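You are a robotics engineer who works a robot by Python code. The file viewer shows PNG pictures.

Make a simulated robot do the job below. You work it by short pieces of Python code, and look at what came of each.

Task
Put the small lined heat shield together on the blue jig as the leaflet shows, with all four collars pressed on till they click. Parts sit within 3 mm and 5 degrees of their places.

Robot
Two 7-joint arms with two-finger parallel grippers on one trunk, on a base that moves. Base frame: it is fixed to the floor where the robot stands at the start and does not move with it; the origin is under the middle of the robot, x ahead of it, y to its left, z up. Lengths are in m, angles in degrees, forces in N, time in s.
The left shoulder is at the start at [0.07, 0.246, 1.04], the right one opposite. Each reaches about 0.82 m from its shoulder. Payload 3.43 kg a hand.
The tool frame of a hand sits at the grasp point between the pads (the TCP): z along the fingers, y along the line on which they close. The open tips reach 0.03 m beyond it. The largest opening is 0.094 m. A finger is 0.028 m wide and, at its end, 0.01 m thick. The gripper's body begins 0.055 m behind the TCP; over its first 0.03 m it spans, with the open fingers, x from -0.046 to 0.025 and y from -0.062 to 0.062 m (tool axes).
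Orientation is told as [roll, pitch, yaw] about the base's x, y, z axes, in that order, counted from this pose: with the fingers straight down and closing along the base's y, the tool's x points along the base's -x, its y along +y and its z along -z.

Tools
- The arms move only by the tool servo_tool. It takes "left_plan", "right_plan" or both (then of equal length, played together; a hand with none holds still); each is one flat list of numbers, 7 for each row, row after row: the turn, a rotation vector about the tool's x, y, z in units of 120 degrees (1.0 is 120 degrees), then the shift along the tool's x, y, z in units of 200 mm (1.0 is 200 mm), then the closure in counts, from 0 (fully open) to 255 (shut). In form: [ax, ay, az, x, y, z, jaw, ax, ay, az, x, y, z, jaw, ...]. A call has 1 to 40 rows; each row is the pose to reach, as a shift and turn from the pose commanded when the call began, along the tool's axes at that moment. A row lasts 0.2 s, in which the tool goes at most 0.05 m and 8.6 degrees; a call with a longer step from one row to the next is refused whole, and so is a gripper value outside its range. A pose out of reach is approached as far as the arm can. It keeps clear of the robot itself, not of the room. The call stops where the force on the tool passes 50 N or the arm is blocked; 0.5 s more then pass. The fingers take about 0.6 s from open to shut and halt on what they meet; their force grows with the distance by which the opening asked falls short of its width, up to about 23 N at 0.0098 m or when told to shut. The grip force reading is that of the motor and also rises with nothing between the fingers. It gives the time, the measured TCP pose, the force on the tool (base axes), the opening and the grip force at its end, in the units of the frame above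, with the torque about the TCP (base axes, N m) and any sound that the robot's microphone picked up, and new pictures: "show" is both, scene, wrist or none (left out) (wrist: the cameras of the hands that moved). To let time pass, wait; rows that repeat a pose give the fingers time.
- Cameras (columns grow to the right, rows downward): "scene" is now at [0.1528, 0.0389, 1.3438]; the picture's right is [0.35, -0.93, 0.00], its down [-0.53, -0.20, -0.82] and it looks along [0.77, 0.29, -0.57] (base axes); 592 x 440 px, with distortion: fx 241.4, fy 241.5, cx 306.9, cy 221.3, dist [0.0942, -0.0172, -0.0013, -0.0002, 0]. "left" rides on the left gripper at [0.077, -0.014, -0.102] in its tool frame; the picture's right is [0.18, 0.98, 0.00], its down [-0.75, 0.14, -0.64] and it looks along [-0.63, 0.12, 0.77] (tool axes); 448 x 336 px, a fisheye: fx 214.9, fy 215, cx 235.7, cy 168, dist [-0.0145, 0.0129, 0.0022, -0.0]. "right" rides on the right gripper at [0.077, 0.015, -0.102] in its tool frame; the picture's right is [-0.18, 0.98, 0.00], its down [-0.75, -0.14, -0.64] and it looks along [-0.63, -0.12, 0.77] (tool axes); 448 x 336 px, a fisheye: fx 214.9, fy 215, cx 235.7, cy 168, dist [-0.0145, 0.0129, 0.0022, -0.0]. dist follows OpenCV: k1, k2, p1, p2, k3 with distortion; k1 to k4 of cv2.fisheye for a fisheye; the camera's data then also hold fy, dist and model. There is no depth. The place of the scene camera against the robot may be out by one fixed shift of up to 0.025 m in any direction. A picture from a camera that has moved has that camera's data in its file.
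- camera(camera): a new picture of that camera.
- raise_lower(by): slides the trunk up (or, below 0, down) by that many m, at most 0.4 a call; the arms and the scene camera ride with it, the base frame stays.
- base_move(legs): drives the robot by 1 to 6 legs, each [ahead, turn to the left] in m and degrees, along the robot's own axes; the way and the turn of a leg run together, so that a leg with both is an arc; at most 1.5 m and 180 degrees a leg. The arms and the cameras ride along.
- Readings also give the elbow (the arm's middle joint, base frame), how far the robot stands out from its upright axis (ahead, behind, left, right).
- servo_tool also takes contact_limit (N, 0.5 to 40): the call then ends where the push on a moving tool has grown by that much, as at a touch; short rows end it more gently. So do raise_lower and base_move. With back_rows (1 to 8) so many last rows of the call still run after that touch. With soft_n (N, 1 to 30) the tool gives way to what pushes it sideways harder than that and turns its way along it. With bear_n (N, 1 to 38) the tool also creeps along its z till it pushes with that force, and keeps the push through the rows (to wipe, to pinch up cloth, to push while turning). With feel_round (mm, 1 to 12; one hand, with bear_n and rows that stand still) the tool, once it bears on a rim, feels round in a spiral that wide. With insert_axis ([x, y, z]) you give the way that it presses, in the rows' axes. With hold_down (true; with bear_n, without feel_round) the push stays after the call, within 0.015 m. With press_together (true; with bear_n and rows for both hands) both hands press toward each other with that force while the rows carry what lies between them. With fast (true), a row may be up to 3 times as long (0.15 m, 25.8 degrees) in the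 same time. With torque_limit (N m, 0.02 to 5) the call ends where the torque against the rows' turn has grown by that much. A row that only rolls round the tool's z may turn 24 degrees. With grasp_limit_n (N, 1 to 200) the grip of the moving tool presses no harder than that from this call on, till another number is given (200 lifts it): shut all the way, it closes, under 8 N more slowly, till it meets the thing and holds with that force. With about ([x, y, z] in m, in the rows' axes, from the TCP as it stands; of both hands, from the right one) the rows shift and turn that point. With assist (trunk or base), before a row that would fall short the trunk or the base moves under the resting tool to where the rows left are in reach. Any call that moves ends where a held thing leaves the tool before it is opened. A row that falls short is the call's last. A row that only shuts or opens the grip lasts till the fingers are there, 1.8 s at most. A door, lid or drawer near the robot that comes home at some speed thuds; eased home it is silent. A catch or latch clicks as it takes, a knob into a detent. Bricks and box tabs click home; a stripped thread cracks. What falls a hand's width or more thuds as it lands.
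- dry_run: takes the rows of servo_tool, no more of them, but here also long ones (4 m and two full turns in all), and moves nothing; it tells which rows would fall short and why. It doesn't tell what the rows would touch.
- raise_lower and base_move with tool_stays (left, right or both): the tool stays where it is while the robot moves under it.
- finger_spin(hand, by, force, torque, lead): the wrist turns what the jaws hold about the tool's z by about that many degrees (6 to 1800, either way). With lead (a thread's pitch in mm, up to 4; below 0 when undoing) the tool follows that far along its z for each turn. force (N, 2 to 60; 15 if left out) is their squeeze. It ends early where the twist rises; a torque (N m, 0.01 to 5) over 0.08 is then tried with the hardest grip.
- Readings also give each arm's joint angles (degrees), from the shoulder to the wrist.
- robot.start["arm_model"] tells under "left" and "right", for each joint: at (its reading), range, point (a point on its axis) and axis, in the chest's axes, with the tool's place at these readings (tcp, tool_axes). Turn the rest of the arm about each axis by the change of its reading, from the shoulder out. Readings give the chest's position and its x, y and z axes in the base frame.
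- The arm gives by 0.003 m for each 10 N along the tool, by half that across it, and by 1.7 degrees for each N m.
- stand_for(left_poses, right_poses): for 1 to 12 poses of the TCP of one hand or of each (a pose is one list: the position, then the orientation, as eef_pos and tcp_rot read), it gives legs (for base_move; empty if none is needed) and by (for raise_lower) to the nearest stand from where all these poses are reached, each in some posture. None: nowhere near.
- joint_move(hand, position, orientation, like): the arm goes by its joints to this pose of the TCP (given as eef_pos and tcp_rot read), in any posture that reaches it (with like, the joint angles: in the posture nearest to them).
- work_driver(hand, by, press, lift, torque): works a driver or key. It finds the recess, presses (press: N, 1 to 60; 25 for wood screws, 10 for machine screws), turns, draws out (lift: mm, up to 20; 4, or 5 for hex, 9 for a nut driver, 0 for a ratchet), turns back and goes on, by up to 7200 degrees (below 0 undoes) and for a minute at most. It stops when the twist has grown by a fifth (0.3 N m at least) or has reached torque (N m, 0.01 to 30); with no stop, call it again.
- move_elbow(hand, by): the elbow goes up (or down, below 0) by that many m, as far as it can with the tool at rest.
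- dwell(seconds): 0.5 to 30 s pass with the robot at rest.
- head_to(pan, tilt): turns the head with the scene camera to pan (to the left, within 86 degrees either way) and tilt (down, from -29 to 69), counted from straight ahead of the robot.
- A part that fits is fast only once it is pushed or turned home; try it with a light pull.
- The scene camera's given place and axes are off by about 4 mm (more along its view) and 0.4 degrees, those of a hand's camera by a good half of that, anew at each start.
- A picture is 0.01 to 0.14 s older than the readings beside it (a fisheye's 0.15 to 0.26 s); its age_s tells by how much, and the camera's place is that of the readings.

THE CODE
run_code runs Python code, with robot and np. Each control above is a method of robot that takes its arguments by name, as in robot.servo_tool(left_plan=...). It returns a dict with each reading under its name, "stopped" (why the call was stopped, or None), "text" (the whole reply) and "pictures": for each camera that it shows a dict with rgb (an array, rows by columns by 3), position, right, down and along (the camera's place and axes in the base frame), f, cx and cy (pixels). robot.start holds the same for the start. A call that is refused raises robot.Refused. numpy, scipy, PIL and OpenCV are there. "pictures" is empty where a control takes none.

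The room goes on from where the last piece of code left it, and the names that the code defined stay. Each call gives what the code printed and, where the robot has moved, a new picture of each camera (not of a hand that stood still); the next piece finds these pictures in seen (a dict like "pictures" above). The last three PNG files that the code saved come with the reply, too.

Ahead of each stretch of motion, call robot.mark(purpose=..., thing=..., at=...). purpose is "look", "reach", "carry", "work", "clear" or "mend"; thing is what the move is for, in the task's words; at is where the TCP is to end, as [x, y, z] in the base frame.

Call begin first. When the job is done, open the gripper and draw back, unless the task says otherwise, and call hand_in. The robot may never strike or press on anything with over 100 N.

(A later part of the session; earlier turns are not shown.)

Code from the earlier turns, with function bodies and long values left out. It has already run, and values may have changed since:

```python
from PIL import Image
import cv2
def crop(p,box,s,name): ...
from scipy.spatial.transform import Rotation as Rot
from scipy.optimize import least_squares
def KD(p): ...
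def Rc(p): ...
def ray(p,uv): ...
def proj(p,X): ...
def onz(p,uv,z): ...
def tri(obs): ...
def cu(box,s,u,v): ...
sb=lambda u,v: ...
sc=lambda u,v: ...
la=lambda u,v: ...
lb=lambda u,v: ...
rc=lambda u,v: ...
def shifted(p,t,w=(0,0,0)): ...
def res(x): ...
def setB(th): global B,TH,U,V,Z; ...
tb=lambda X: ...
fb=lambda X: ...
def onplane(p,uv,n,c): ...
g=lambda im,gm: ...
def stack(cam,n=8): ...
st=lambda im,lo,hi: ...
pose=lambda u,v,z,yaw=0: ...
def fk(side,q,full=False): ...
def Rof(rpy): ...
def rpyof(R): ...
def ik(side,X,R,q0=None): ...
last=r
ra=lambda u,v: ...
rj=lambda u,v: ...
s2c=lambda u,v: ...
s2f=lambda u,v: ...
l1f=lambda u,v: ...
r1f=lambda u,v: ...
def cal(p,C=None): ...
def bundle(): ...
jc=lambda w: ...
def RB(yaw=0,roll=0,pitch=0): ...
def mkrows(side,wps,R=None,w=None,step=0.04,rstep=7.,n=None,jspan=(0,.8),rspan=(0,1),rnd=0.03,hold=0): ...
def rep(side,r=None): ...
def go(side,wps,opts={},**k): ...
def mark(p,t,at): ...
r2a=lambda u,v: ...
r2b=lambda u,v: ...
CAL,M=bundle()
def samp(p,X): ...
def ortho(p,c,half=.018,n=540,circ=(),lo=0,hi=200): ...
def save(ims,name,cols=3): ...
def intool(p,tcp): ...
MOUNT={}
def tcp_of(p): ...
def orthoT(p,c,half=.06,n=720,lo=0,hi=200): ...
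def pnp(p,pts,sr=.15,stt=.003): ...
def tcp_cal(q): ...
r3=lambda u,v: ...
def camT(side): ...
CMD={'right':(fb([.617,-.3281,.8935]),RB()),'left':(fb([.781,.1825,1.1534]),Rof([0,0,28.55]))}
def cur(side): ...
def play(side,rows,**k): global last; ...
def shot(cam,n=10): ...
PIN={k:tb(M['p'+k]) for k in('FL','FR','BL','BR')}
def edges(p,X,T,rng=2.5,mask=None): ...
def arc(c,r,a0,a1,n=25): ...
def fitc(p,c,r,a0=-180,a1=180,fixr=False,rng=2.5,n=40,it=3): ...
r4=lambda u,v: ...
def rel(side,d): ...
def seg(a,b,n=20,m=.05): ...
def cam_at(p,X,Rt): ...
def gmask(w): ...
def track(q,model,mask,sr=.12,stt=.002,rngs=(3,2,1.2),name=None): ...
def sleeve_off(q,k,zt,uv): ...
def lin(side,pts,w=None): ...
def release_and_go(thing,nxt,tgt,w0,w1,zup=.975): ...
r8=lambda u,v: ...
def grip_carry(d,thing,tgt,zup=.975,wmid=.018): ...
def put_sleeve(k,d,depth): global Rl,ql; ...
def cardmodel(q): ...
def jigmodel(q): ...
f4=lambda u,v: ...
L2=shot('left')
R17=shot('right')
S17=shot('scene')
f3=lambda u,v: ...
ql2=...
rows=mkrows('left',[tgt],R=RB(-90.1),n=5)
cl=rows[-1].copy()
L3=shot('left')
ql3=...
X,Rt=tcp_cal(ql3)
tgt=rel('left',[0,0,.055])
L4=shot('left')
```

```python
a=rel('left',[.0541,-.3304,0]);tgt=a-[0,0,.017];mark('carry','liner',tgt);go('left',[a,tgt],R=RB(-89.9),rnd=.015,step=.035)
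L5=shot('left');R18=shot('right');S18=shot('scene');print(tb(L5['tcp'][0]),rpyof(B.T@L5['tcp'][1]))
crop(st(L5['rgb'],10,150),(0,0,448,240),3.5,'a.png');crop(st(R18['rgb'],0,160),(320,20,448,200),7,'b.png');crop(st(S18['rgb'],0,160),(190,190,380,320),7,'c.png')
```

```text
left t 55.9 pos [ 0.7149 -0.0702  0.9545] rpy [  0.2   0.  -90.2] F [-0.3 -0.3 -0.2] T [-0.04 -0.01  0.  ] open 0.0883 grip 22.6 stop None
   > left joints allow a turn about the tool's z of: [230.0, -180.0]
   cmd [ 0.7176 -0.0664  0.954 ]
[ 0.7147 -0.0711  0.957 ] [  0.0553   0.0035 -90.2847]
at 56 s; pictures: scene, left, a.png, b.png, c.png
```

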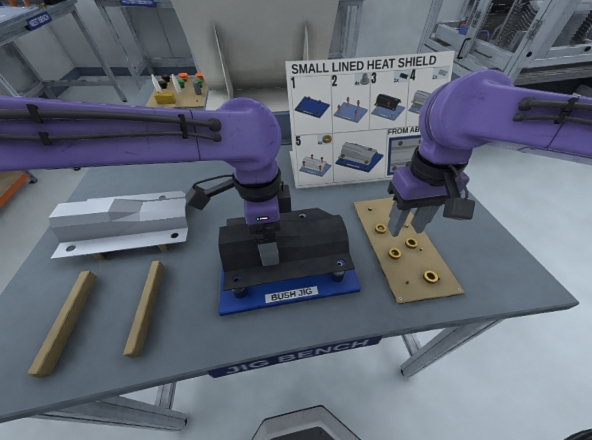

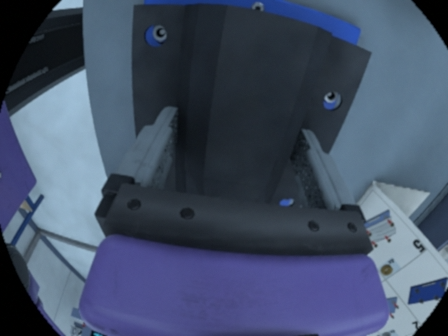

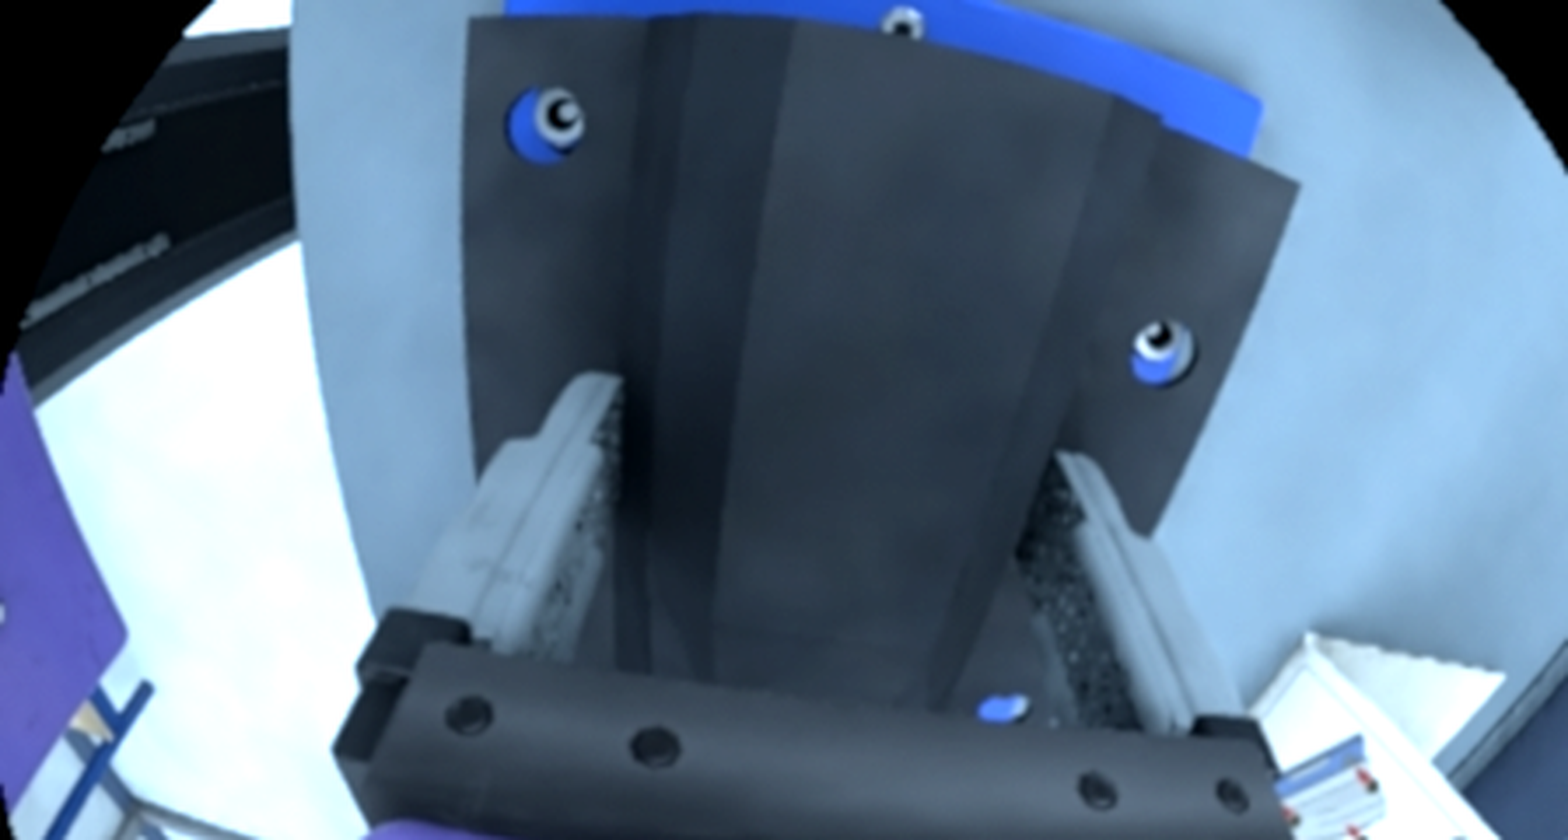

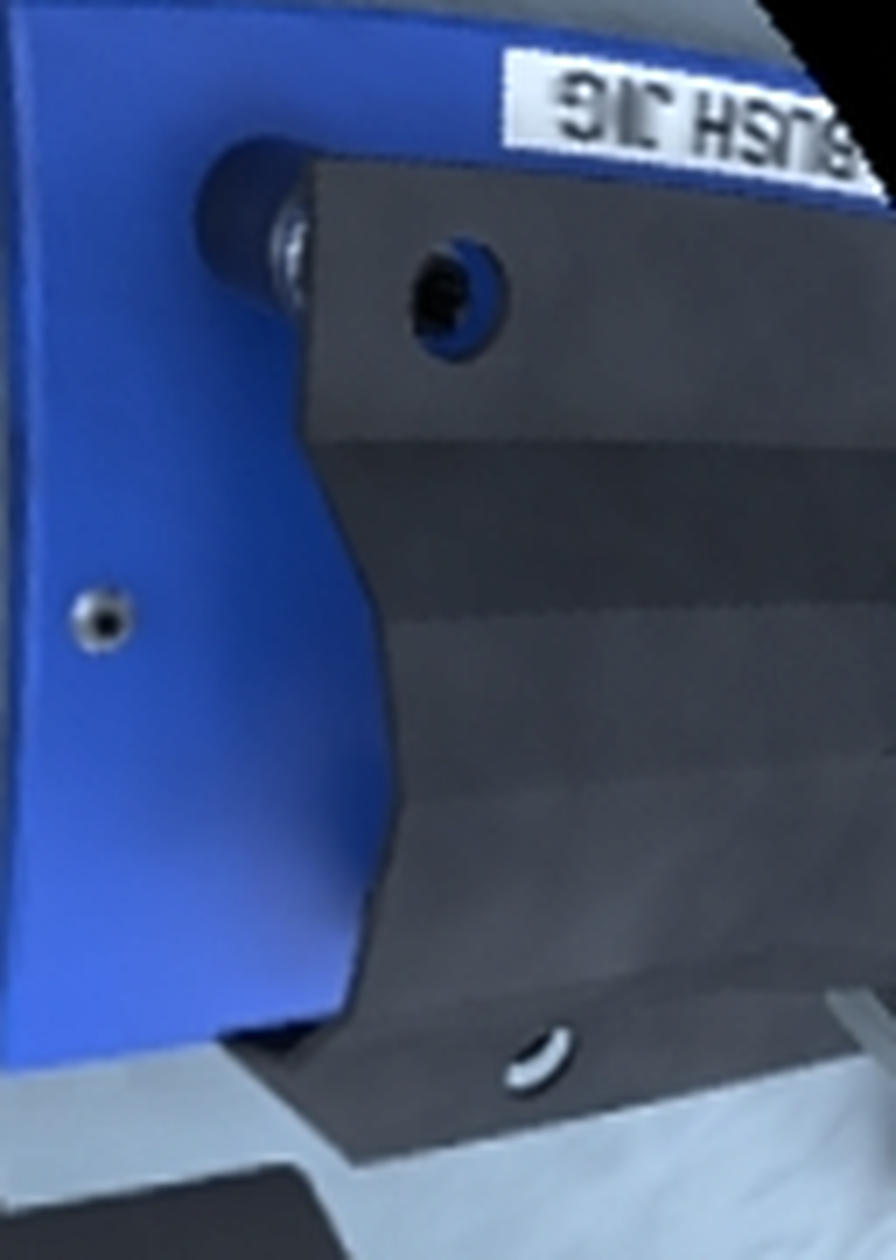

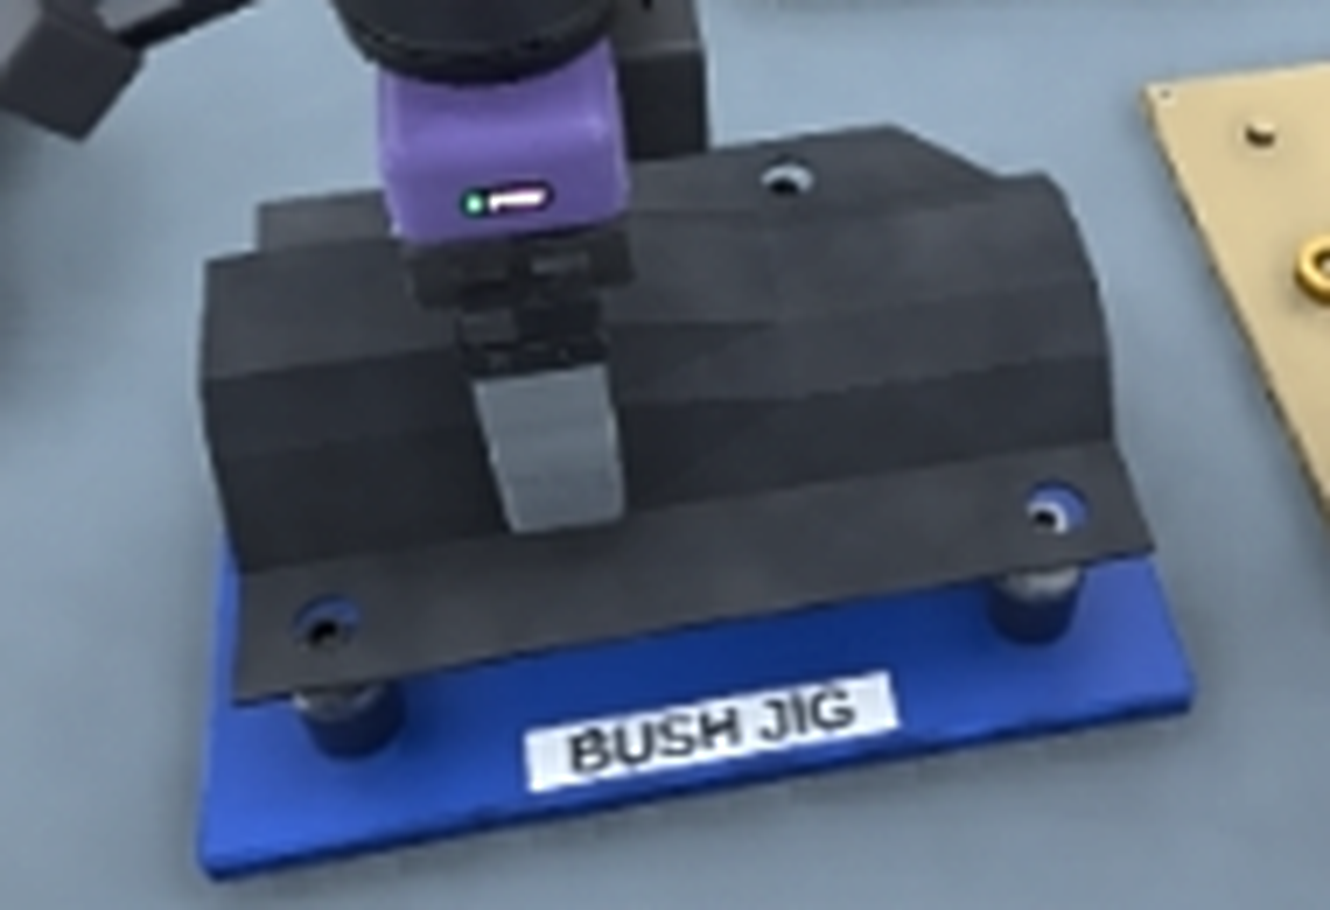

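```python
ZS=.9072
TOP={k:np.array([c[0],c[1],ZS]) for k,c in PIN.items()}
NM=np.zeros((440,592),np.uint8)
qr=track(cal(R17),jigmodel,gmask(.037),sr=.2)
qs=track(cal(S17),jigmodel,NM,sr=.2,stt=.003)
for k in('FR','BR'): print('R',k,fitc(qr,TOP[k],.0033)[0]-TOP[k])
for k in TOP: print('S',k,fitc(qs,TOP[k],.0033,rng=1.5)[0]-TOP[k])
def withimg(q,p): q=dict(q);q['rgb']=p['rgb'];return q
f35=lambda u,v:cu((0,0),3.5,u,v)
ql5=pnp(L5,[(fb(TOP['FL']),f35(560,116)),(fb(TOP['BL']),f35(1157,335)),(M['scrL'],f35(903,28)),(M['BLc'],f35(1264,104))],sr=.1)
print(tb(tcp_cal(ql5)[0]))
qr18=withimg(qr,R18);qs18=withimg(qs,S18)
def shiftpx(a,b,box):
    x0,y0,x1,y1=box;A=a['rgb'][y0:y1,x0:x1].mean(2).astype(np.float32);Bb=b['rgb'][y0:y1,x0:x1].mean(2).astype(np.float32)
    return cv2.findTransformECC(A,Bb,np.eye(2,3,dtype=np.float32),cv2.MOTION_TRANSLATION)[1][:,2]
print('px shift R',shiftpx(R17,R18,(312,12,425,38)),'S',shiftpx(S17,S18,(255,284,325,310)))
def sheetfit(ob,z0):
    c=np.array([.7175,-.0664,ZS])
    def P(x,k): return c+Rot.from_rotvec(x[3:]).apply(TOP[k]-c)+x[:3]
    s=least_squares(lambda x:np.r_[np.concatenate([(proj(q,fb(P(x,k)))-uv)/.3 for q,k,uv in ob]),(x[2]-z0)/.003,x[3:5]/.01],[0,0,z0,0,0,0],x_scale=.001)
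    print('sheet off',s.x[:3],'rot',np.degrees(s.x[3:]),s.fun.round(1))
    for k in TOP: print('  ',k,P(s.x,k)-TOP[k])
    return s.x
r7=lambda u,v:cu((320,20),7,u,v);s7=lambda u,v:cu((190,190),7,u,v)
dr=shiftpx(R17,R18,(312,12,425,38));ds=shiftpx(S17,S18,(255,284,325,310))
x=sheetfit([(ql5,'FL',f35(544,124)),(ql5,'BL',f35(1165,354)),(ql5,'BR',f35(1003,709)),(qr,'FR',r7(461,299)-dr),(qr,'BR',r7(539,1063)-dr),(qs,'FL',s7(328,620)-ds),(qs,'FR',s7(1056,507)-ds),(qs,'BR',s7(787,180)-ds)],.007)
save([ortho(ql5,TOP[k],half=.012,n=400,hi=150) for k in('FL','BL')]+[ortho(qr18,TOP[k],half=.012,n=400,hi=150) for k in('FR','BR')],'a.png',4)
```

```text
track [-0.0002  0.0015 -0.0012] [-0.15  0.03  0.05] 146 med px 0.11 tcp [ 0.6852 -0.3272  0.9736]
track [ 0.0005 -0.0009 -0.0031] [ 0.01 -0.06  0.11] 236 med px 0.14 tcp 
R FR [ 0.0003 -0.0002  0.    ]
R BR [-0.0004 -0.0002  0.    ]
S FL [ 0.0006 -0.0008  0.    ]
S FR [0.0002 0.0002 0.    ]
S BL [-0.0005 -0.0001  0.    ]
S BR [-0.0006  0.0008  0.    ]
pnp [ 0.0017  0.0042 -0.0017] [-0.061   0.0259 -0.1125] [ 0.1 -2.7  0.6  2.5  0.2  2.1 -1.7 -1.8]
[ 0.7162 -0.067   0.9554]
px shift R [ 0.155  -0.0208] S [-0.2011  0.297 ]
sheet off [-0.0007 -0.0017  0.0067] rot [ 0.1658  0.3555 -0.0833] [ 0.3  0.6 -1.7  1.1  0.5 -0.4 -0.3  1.2  0.5  0.2 -3.8  1.1 -0.7  1.2  1.  -1.  -0.1  0.3  0.6]
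   FL [-0.0006 -0.0016  0.0073]
   FR [-0.0009 -0.0016  0.0067]
   BL [-0.0006 -0.0018  0.0064]
   BR [-0.0008 -0.0018  0.0061]
at 56 s; pictures: a.png
```

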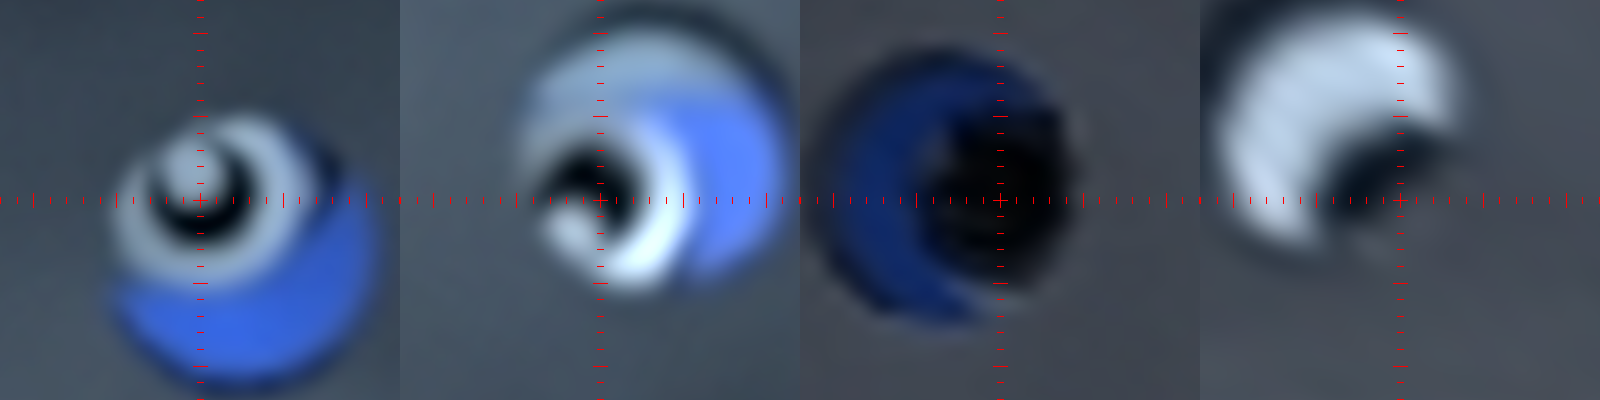

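```python
d=[.0006,.0016];mark('carry','liner',rel('left',[d[0],d[1],-.022]))
play('left',lin('left',[[d[0],d[1],-z] for z in(.002,.005,.009,.013,.017,.020,.022)]),contact_limit=6)
L6=shot('left');R19=shot('right');S19=shot('scene');print(tb(L6['tcp'][0]),rpyof(B.T@L6['tcp'][1]))
crop(st(L6['rgb'],10,150),(0,0,448,240),3.5,'a.png');crop(st(R19['rgb'],0,160),(320,20,448,200),7,'b.png');crop(st(S19['rgb'],0,160),(190,190,380,320),7,'c.png')
```

```text
left t 57.5 pos [ 0.7153 -0.0672  0.9345] rpy [  0.3   0.  -90.4] F [ 3.6 -0.5  5.4] T [ 0.13  0.18 -0.16] open 0.0883 grip 23.0 stop None
   > left joints allow a turn about the tool's z of: [230.0, -180.0]
   cmd [ 0.7182 -0.0648  0.932 ]
[ 0.7167 -0.0694  0.9358] [  0.2034  -0.0105 -90.4605]
at 58 s; pictures: scene, left, a.png, b.png, c.png
```

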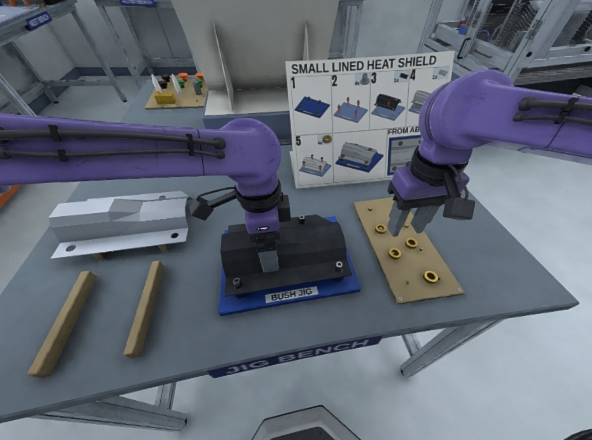

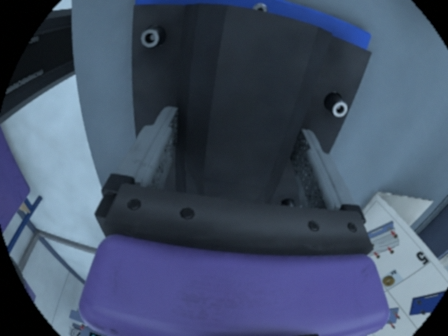

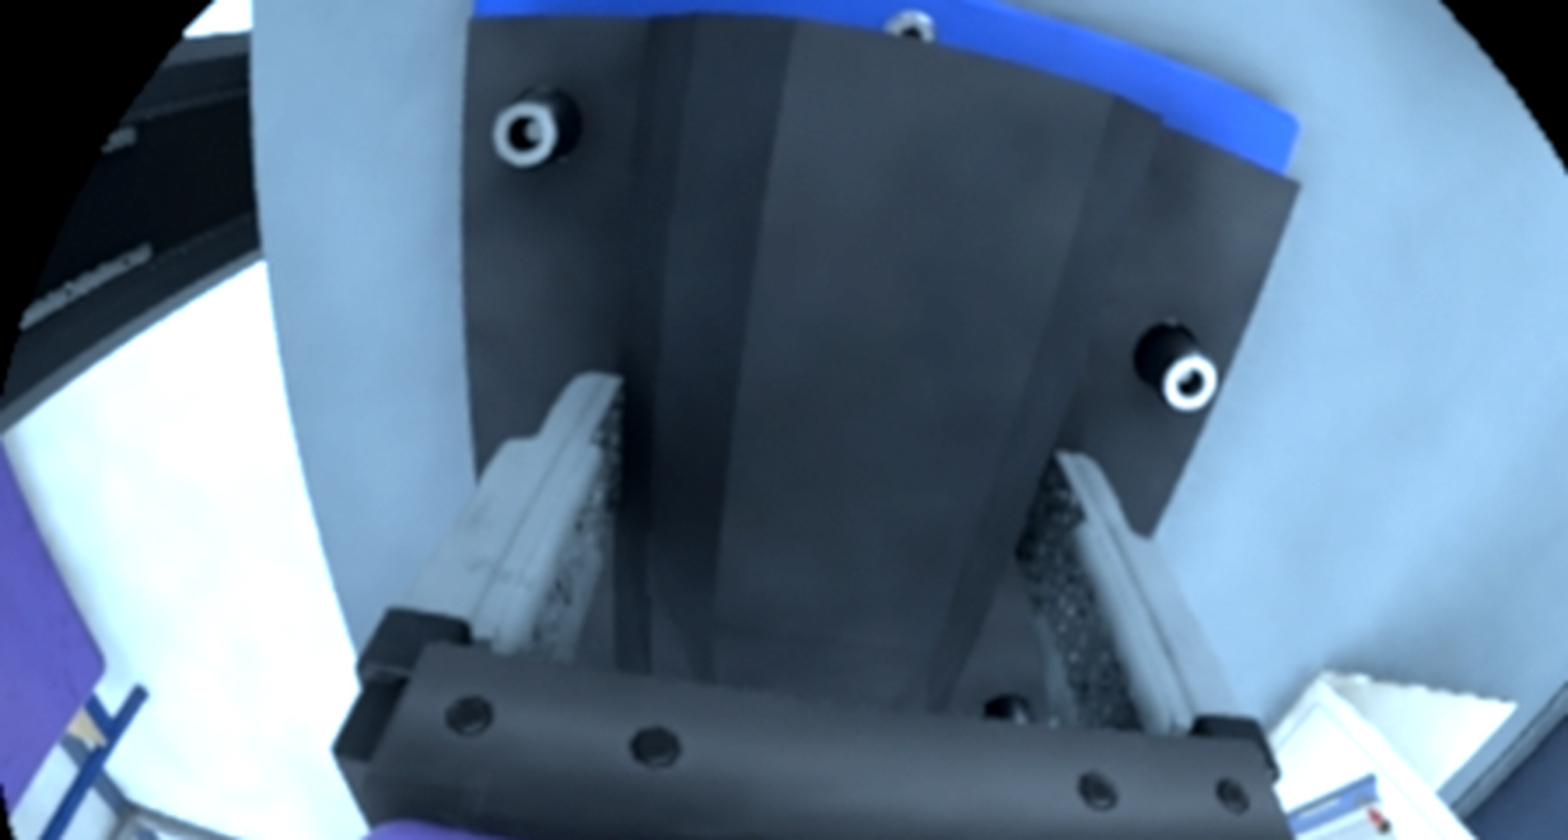

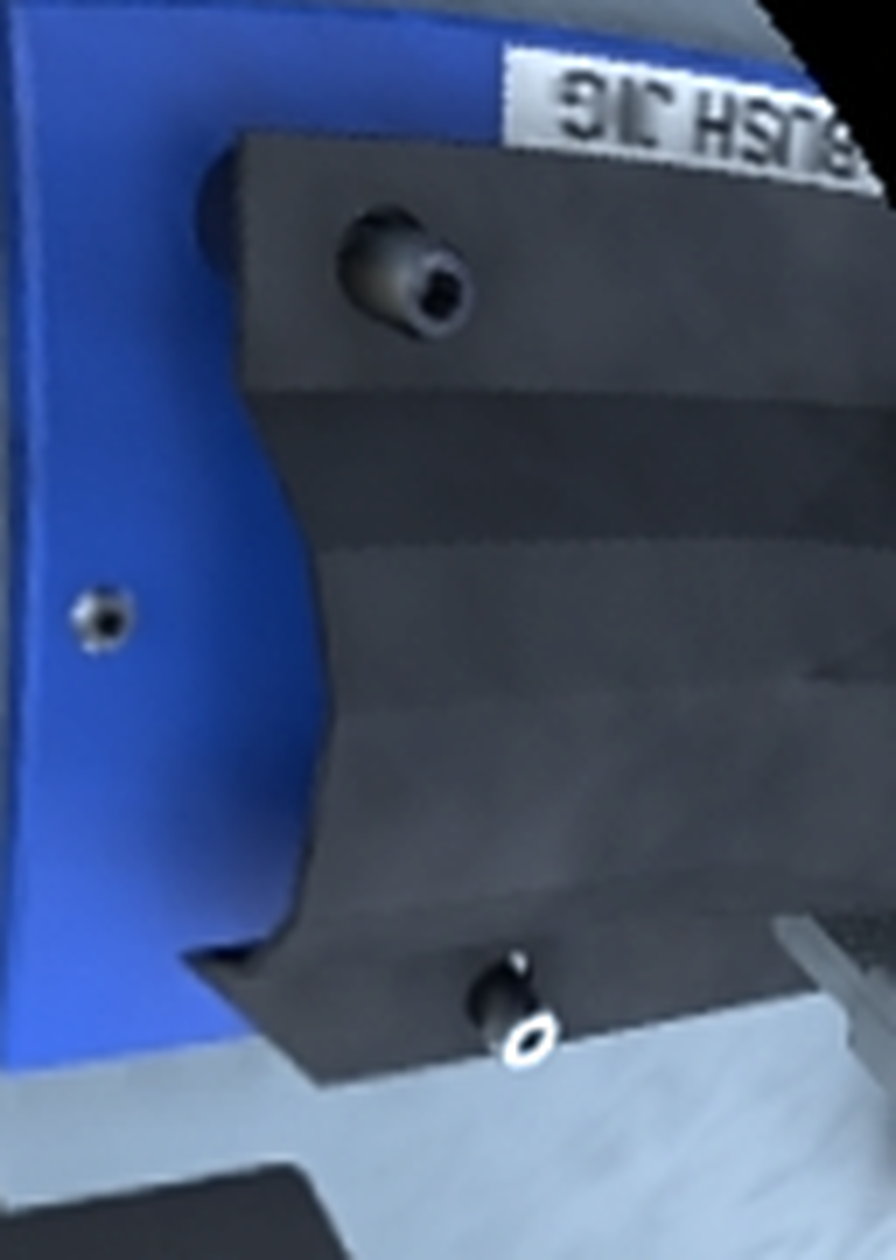

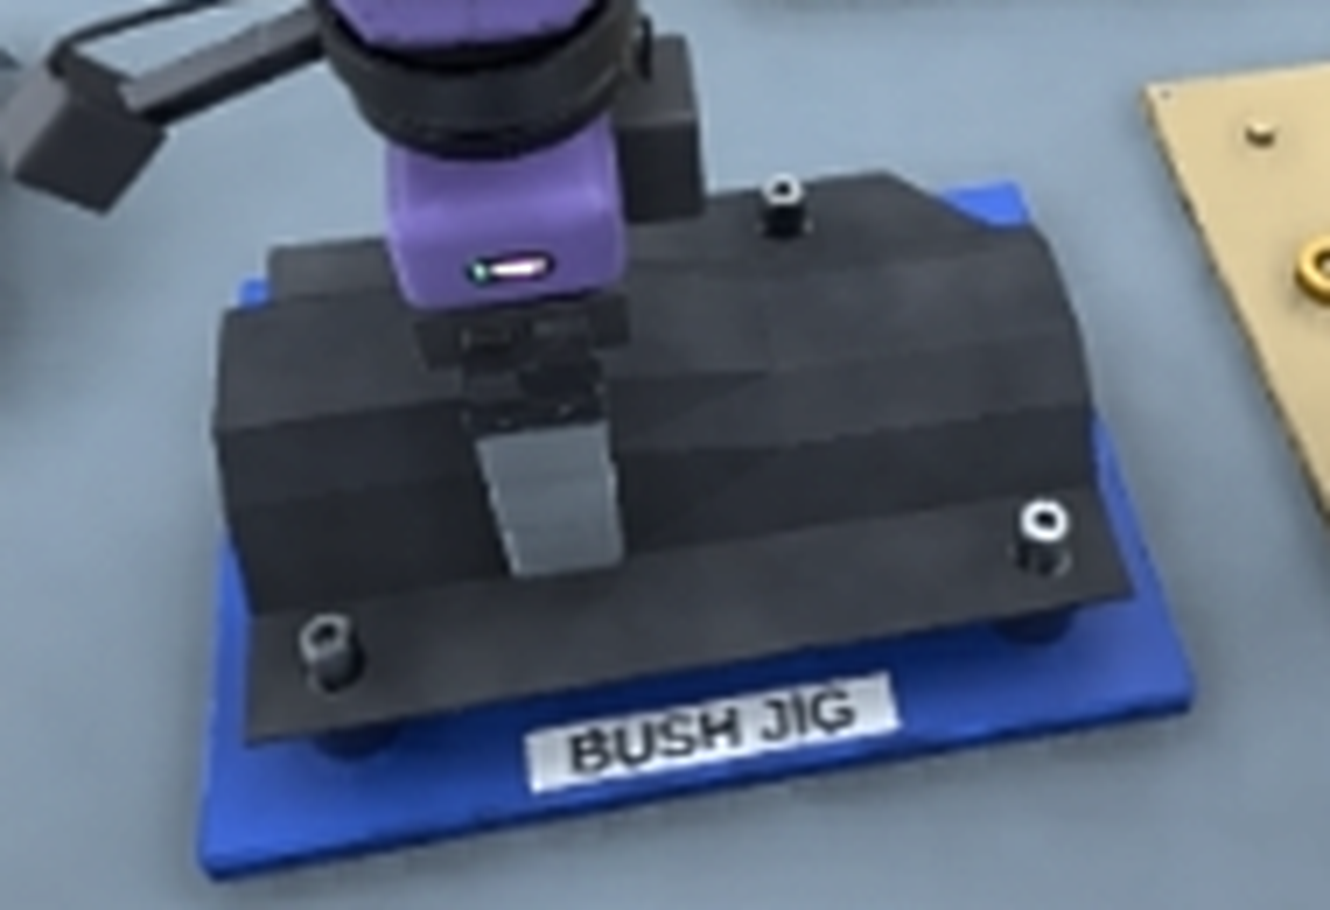

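```python
p=tb(CMD['left'][0]);mark('clear','liner',p);play('left',lin('left',[[0,0,0]],w=.094))
tgt=[.874,.263,.968];mark('reach','shield',tgt)
rows=mkrows('left',[[p[0],p[1],1.0],[tgt[0],tgt[1],1.0],tgt],R=RB(-89.8),rnd=.028)
t=robot.dry_run(left_plan=[float(x) for x in rows.ravel()])['text'];print(t);assert 'every row' in t
play('left',rows);print(last['left_joint angles'],last['chest position'])
L7=shot('left');R20=shot('right');S20=shot('scene');print(tb(L7['tcp'][0]),rpyof(B.T@L7['tcp'][1]))
crop(L7,(0,0,448,336),3,'a.png');crop(st(S20['rgb'],0,160),(190,190,380,320),6,'c.png')
```

```text
left t 58.5 pos [ 0.7153 -0.0673  0.9343] rpy [  0.3   0.1 -90.4] F [ 0.1  0.5 -0.2] T [-0.04 -0.01  0.  ] open 0.0939 grip 0.1 stop None
   > left_mean force: [-0.01, 0.3, 0.26]
   > right_mean force: [0.13, -0.36, 0.12]
   > left joints allow a turn about the tool's z of: [230.0, -180.0]
   cmd [ 0.7182 -0.0648  0.932 ]
every row is in reach
left t 61.9 pos [0.8753 0.2592 0.9676] rpy [  0.2  -0.  -90.5] F [-0.4  0.7  0.7] T [0.01 0.03 0.01] open 0.0939 grip 0.1 stop None
   > left joints allow a turn about the tool's z of: [150.0, -250.0]
   cmd [0.874 0.263 0.968]
[121.4, 39.1, 56.2, 66.2, -28.9, -107.6, -36.9] [0.2677, 0.0678, 1.0412]
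[0.8762 0.2583 0.9691] [  0.0454   0.0047 -90.4995]
at 62 s; pictures: scene, left, a.png, c.png
```

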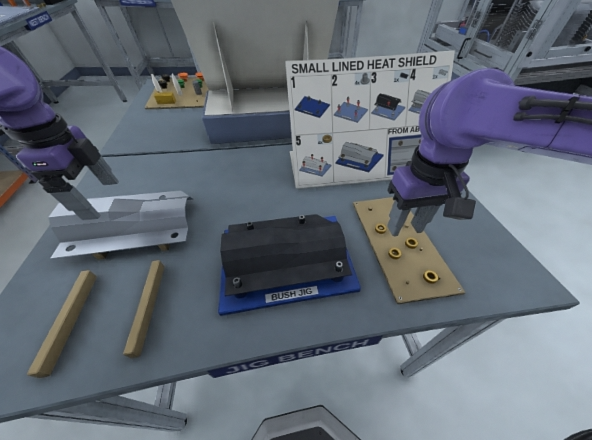

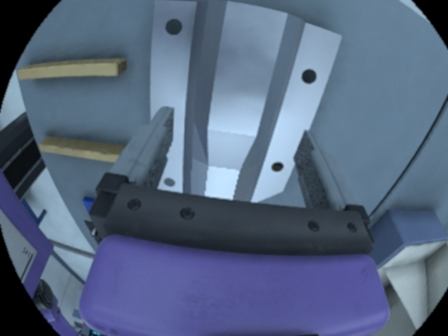

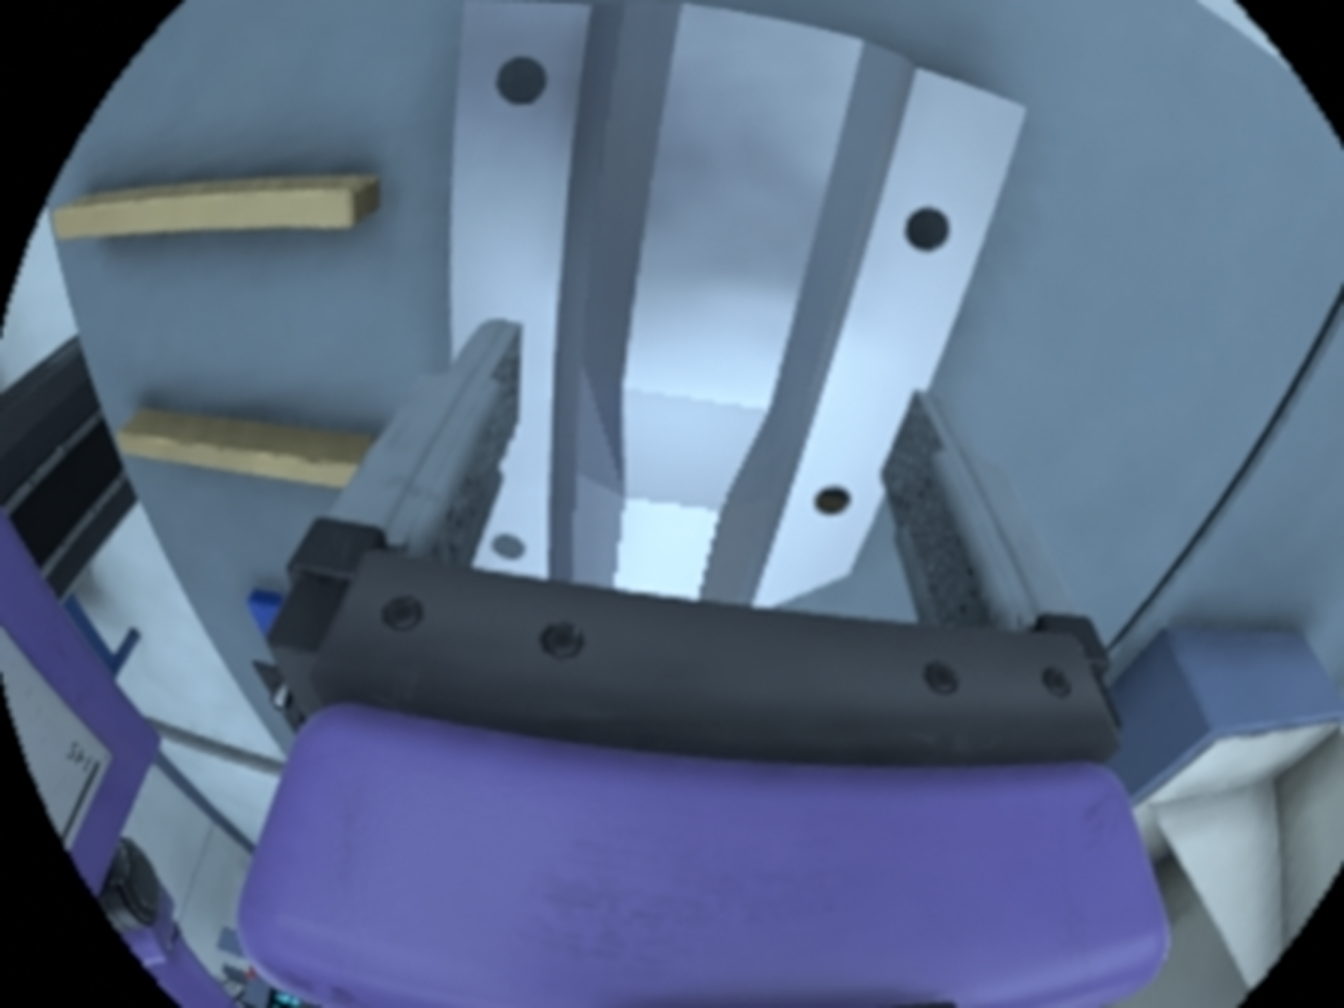

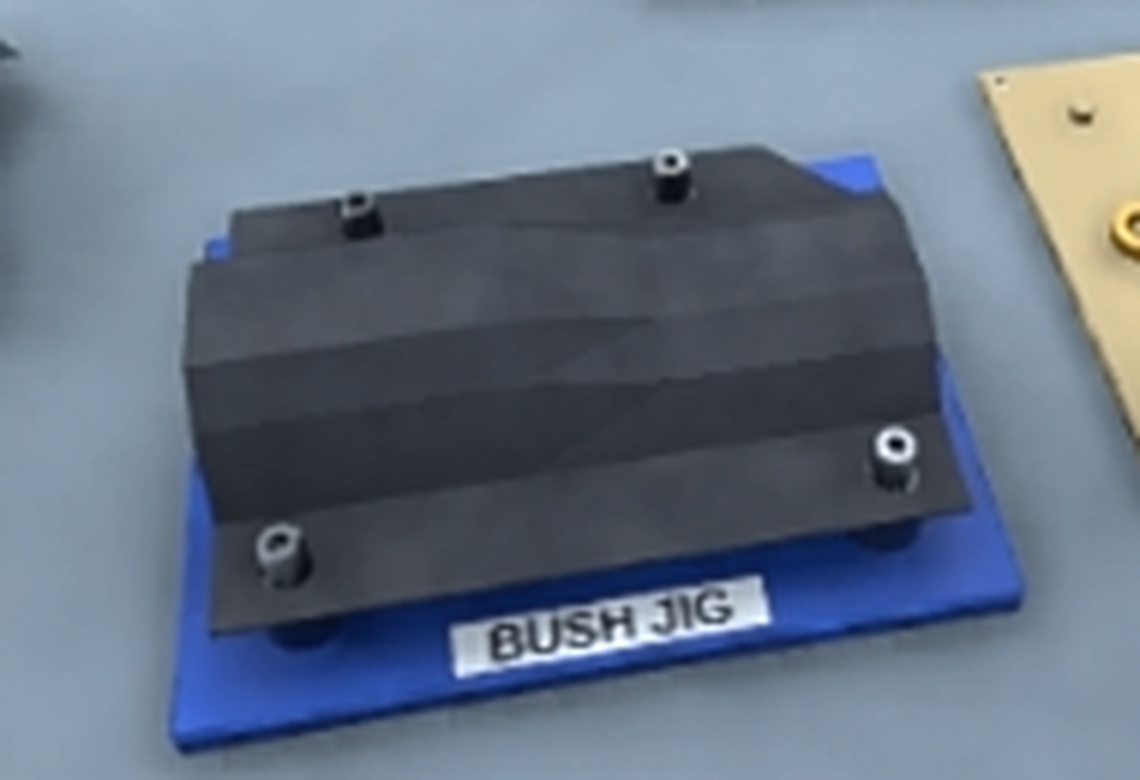

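```python
SH={'FL':tb(M['shFL']),'FR':tb(M['shFR']),'BR':tb(M['shBR'])};SH['BL']=SH['BR']+(SH['FL']-SH['FR'])*115/190
ql7=pnp(L7,[(fb(SH['FL']),f3(521,80)),(fb(SH['BL']),f3(927,229)),(fb(SH['BR']),f3(832,500)),(fb(SH['FR']),f3(508,546))],sr=.25)
X,Rt=tcp_cal(ql7);X=tb(X);e=rpyof(B.T@Rt);print(X,e)
for k in SH: print(k,fitc(ql7,SH[k],.0072))
uc=(SH['FL'][0]+SH['BL'][0])/2-.0002;d=np.array([uc-X[0],.2645-X[1],.9170-X[2]]);print(d)
assert abs(d[0])<.005 and abs(d[1])<.007 and -.058<d[2]<-.047
dy=np.clip(-90.3-e[2],-.8,.8);print(dy)
tgt=rel('left',d);mark('reach','shield',tgt)
rows=mkrows('left',[tgt],R=RB(-89.8+dy),n=5);cl=rows[-1].copy();cl[6]=jc(.06)
play('left',np.vstack([rows,cl]))
L8=shot('left');print(tb(L8['tcp'][0]),rpyof(B.T@L8['tcp'][1]));crop(L8,(0,0,448,240),3,'a.png')
```

```text
pnp [-0.0008  0.0036  0.0029] [-0.1171  0.0156 -0.0262] [ 0.1 -1.5 -0.8  0.3 -0.6  0.6  1.4  0.7]
[0.8754 0.2617 0.9721] [  0.0309  -0.1125 -90.5257]
FL (array([0.8075, 0.3261, 0.8756]), np.float64(0.00755), 40, 0.04)
FR (array([0.8063, 0.1363, 0.8753]), np.float64(0.00744), 40, 0.08)
BR (array([0.9386, 0.1854, 0.8755]), np.float64(0.00712), 40, 0.1)
BL (array([0.939 , 0.3008, 0.8757]), np.float64(0.00739), 40, 0.03)
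[-0.0025  0.0028 -0.0551]
0.22568883239712534
left t 63.8 pos [0.8692 0.2616 0.9127] rpy [  0.1   0.1 -90. ] F [-0.1  0.5 -0.1] T [ 0.02 -0.1   0.01] open 0.0907 grip 22.8 stop None
   > left joints allow a turn about the tool's z of: [150.0, -260.0]
   cmd [0.8715 0.2658 0.9129]
[0.8714 0.2617 0.9144] [ -0.0525  -0.0158 -90.05  ]
at 64 s; pictures: scene, left, a.png
```

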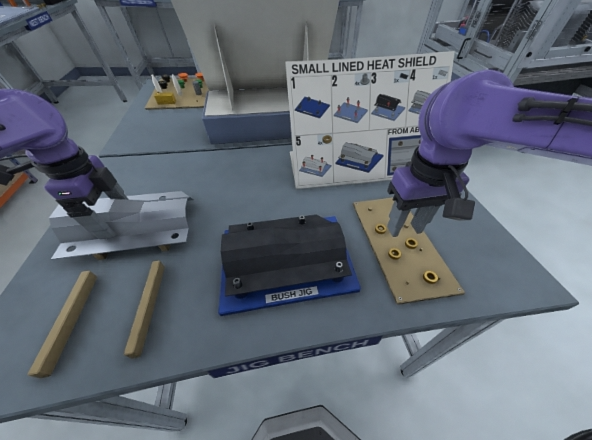

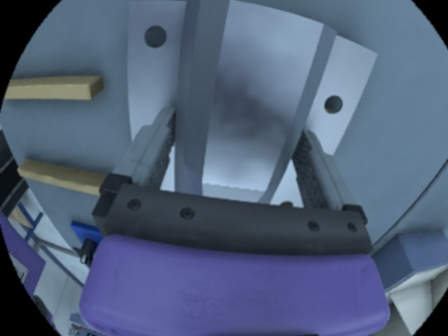

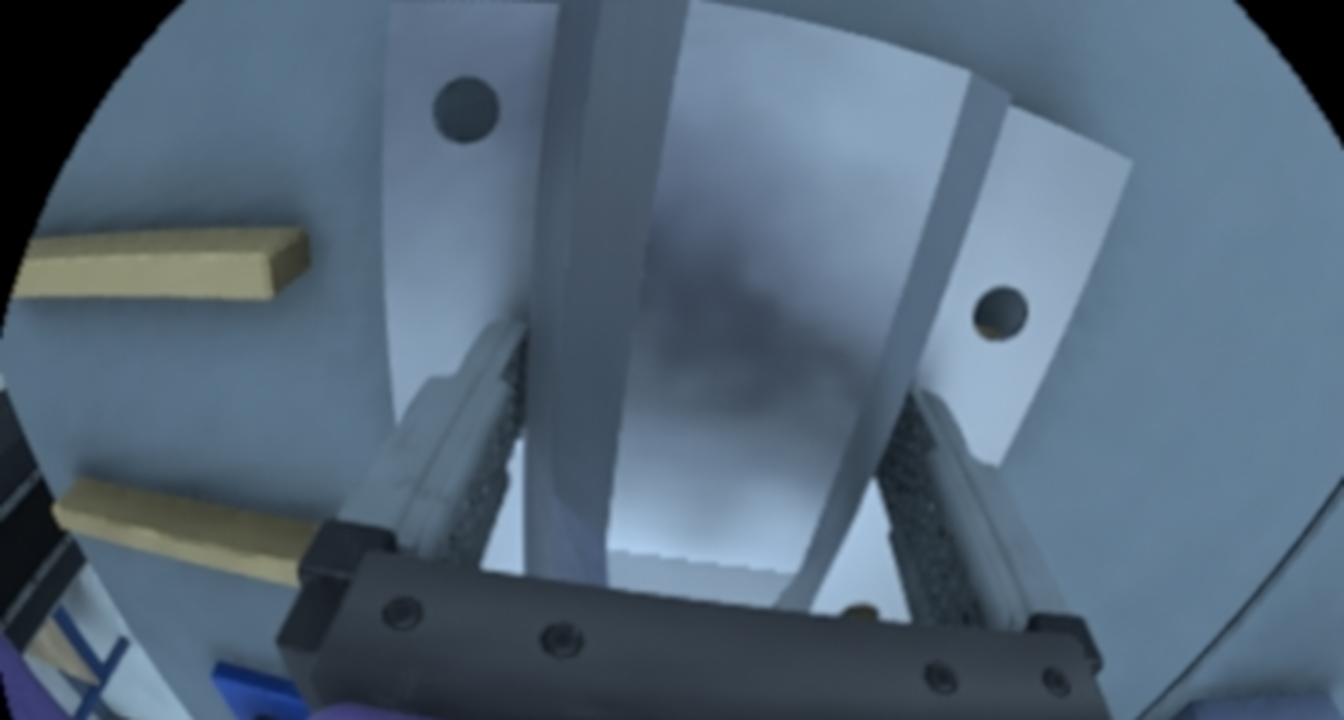

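```python
c1=onz(ql7,f3(1027,107),.8756);c2=onz(ql7,f3(464,1),.8756)
ql8=pnp(L8,[(fb(SH['FL']),f3(466,110)),(fb(SH['BL']),f3(1001,313)),(c1,f3(1134,159)),(c2,f3(390,2))],sr=.25)
X,Rt=tcp_cal(ql8);print(tb(X),rpyof(B.T@Rt))
p=tb(CMD['left'][0]);tgt=np.array([.7182,-.0637,p[2]+.0385]);zu=p[2]+.088
mark('carry','shield',tgt);go('left',[[p[0],p[1],zu],[tgt[0],tgt[1],zu],tgt],R=RB(-89.4),rnd=.03,step=.035)
L9=shot('left');R21=shot('right');S21=shot('scene');print(tb(L9['tcp'][0]),rpyof(B.T@L9['tcp'][1]))
crop(L9,(0,0,448,240),3.5,'a.png');crop(R21,(320,20,448,200),7,'b.png');crop(S21,(190,190,380,320),7,'c.png')
```

```text
pnp [ 0.0007  0.0034 -0.0001] [ 0.1167 -0.1252 -0.1468] [ 0.7 -2.1 -0.2  0.2  0.2  0.4 -0.8  1.6]
[0.8722 0.2652 0.9142] [  0.0725   0.1011 -90.1967]
left t 68.0 pos [ 0.7143 -0.0672  0.9511] rpy [  0.1   0.1 -90. ] F [ 0.6 -0.6 -1.5] T [ 0.06  0.   -0.02] open 0.0906 grip 22.8 stop None
   > left joints allow a turn about the tool's z of: [230.0, -180.0]
   cmd [ 0.7182 -0.0637  0.9514]
[ 0.7153 -0.068   0.9533] [ -0.0142   0.179  -90.1109]
at 68 s; pictures: scene, left, a.png, b.png, c.png
```

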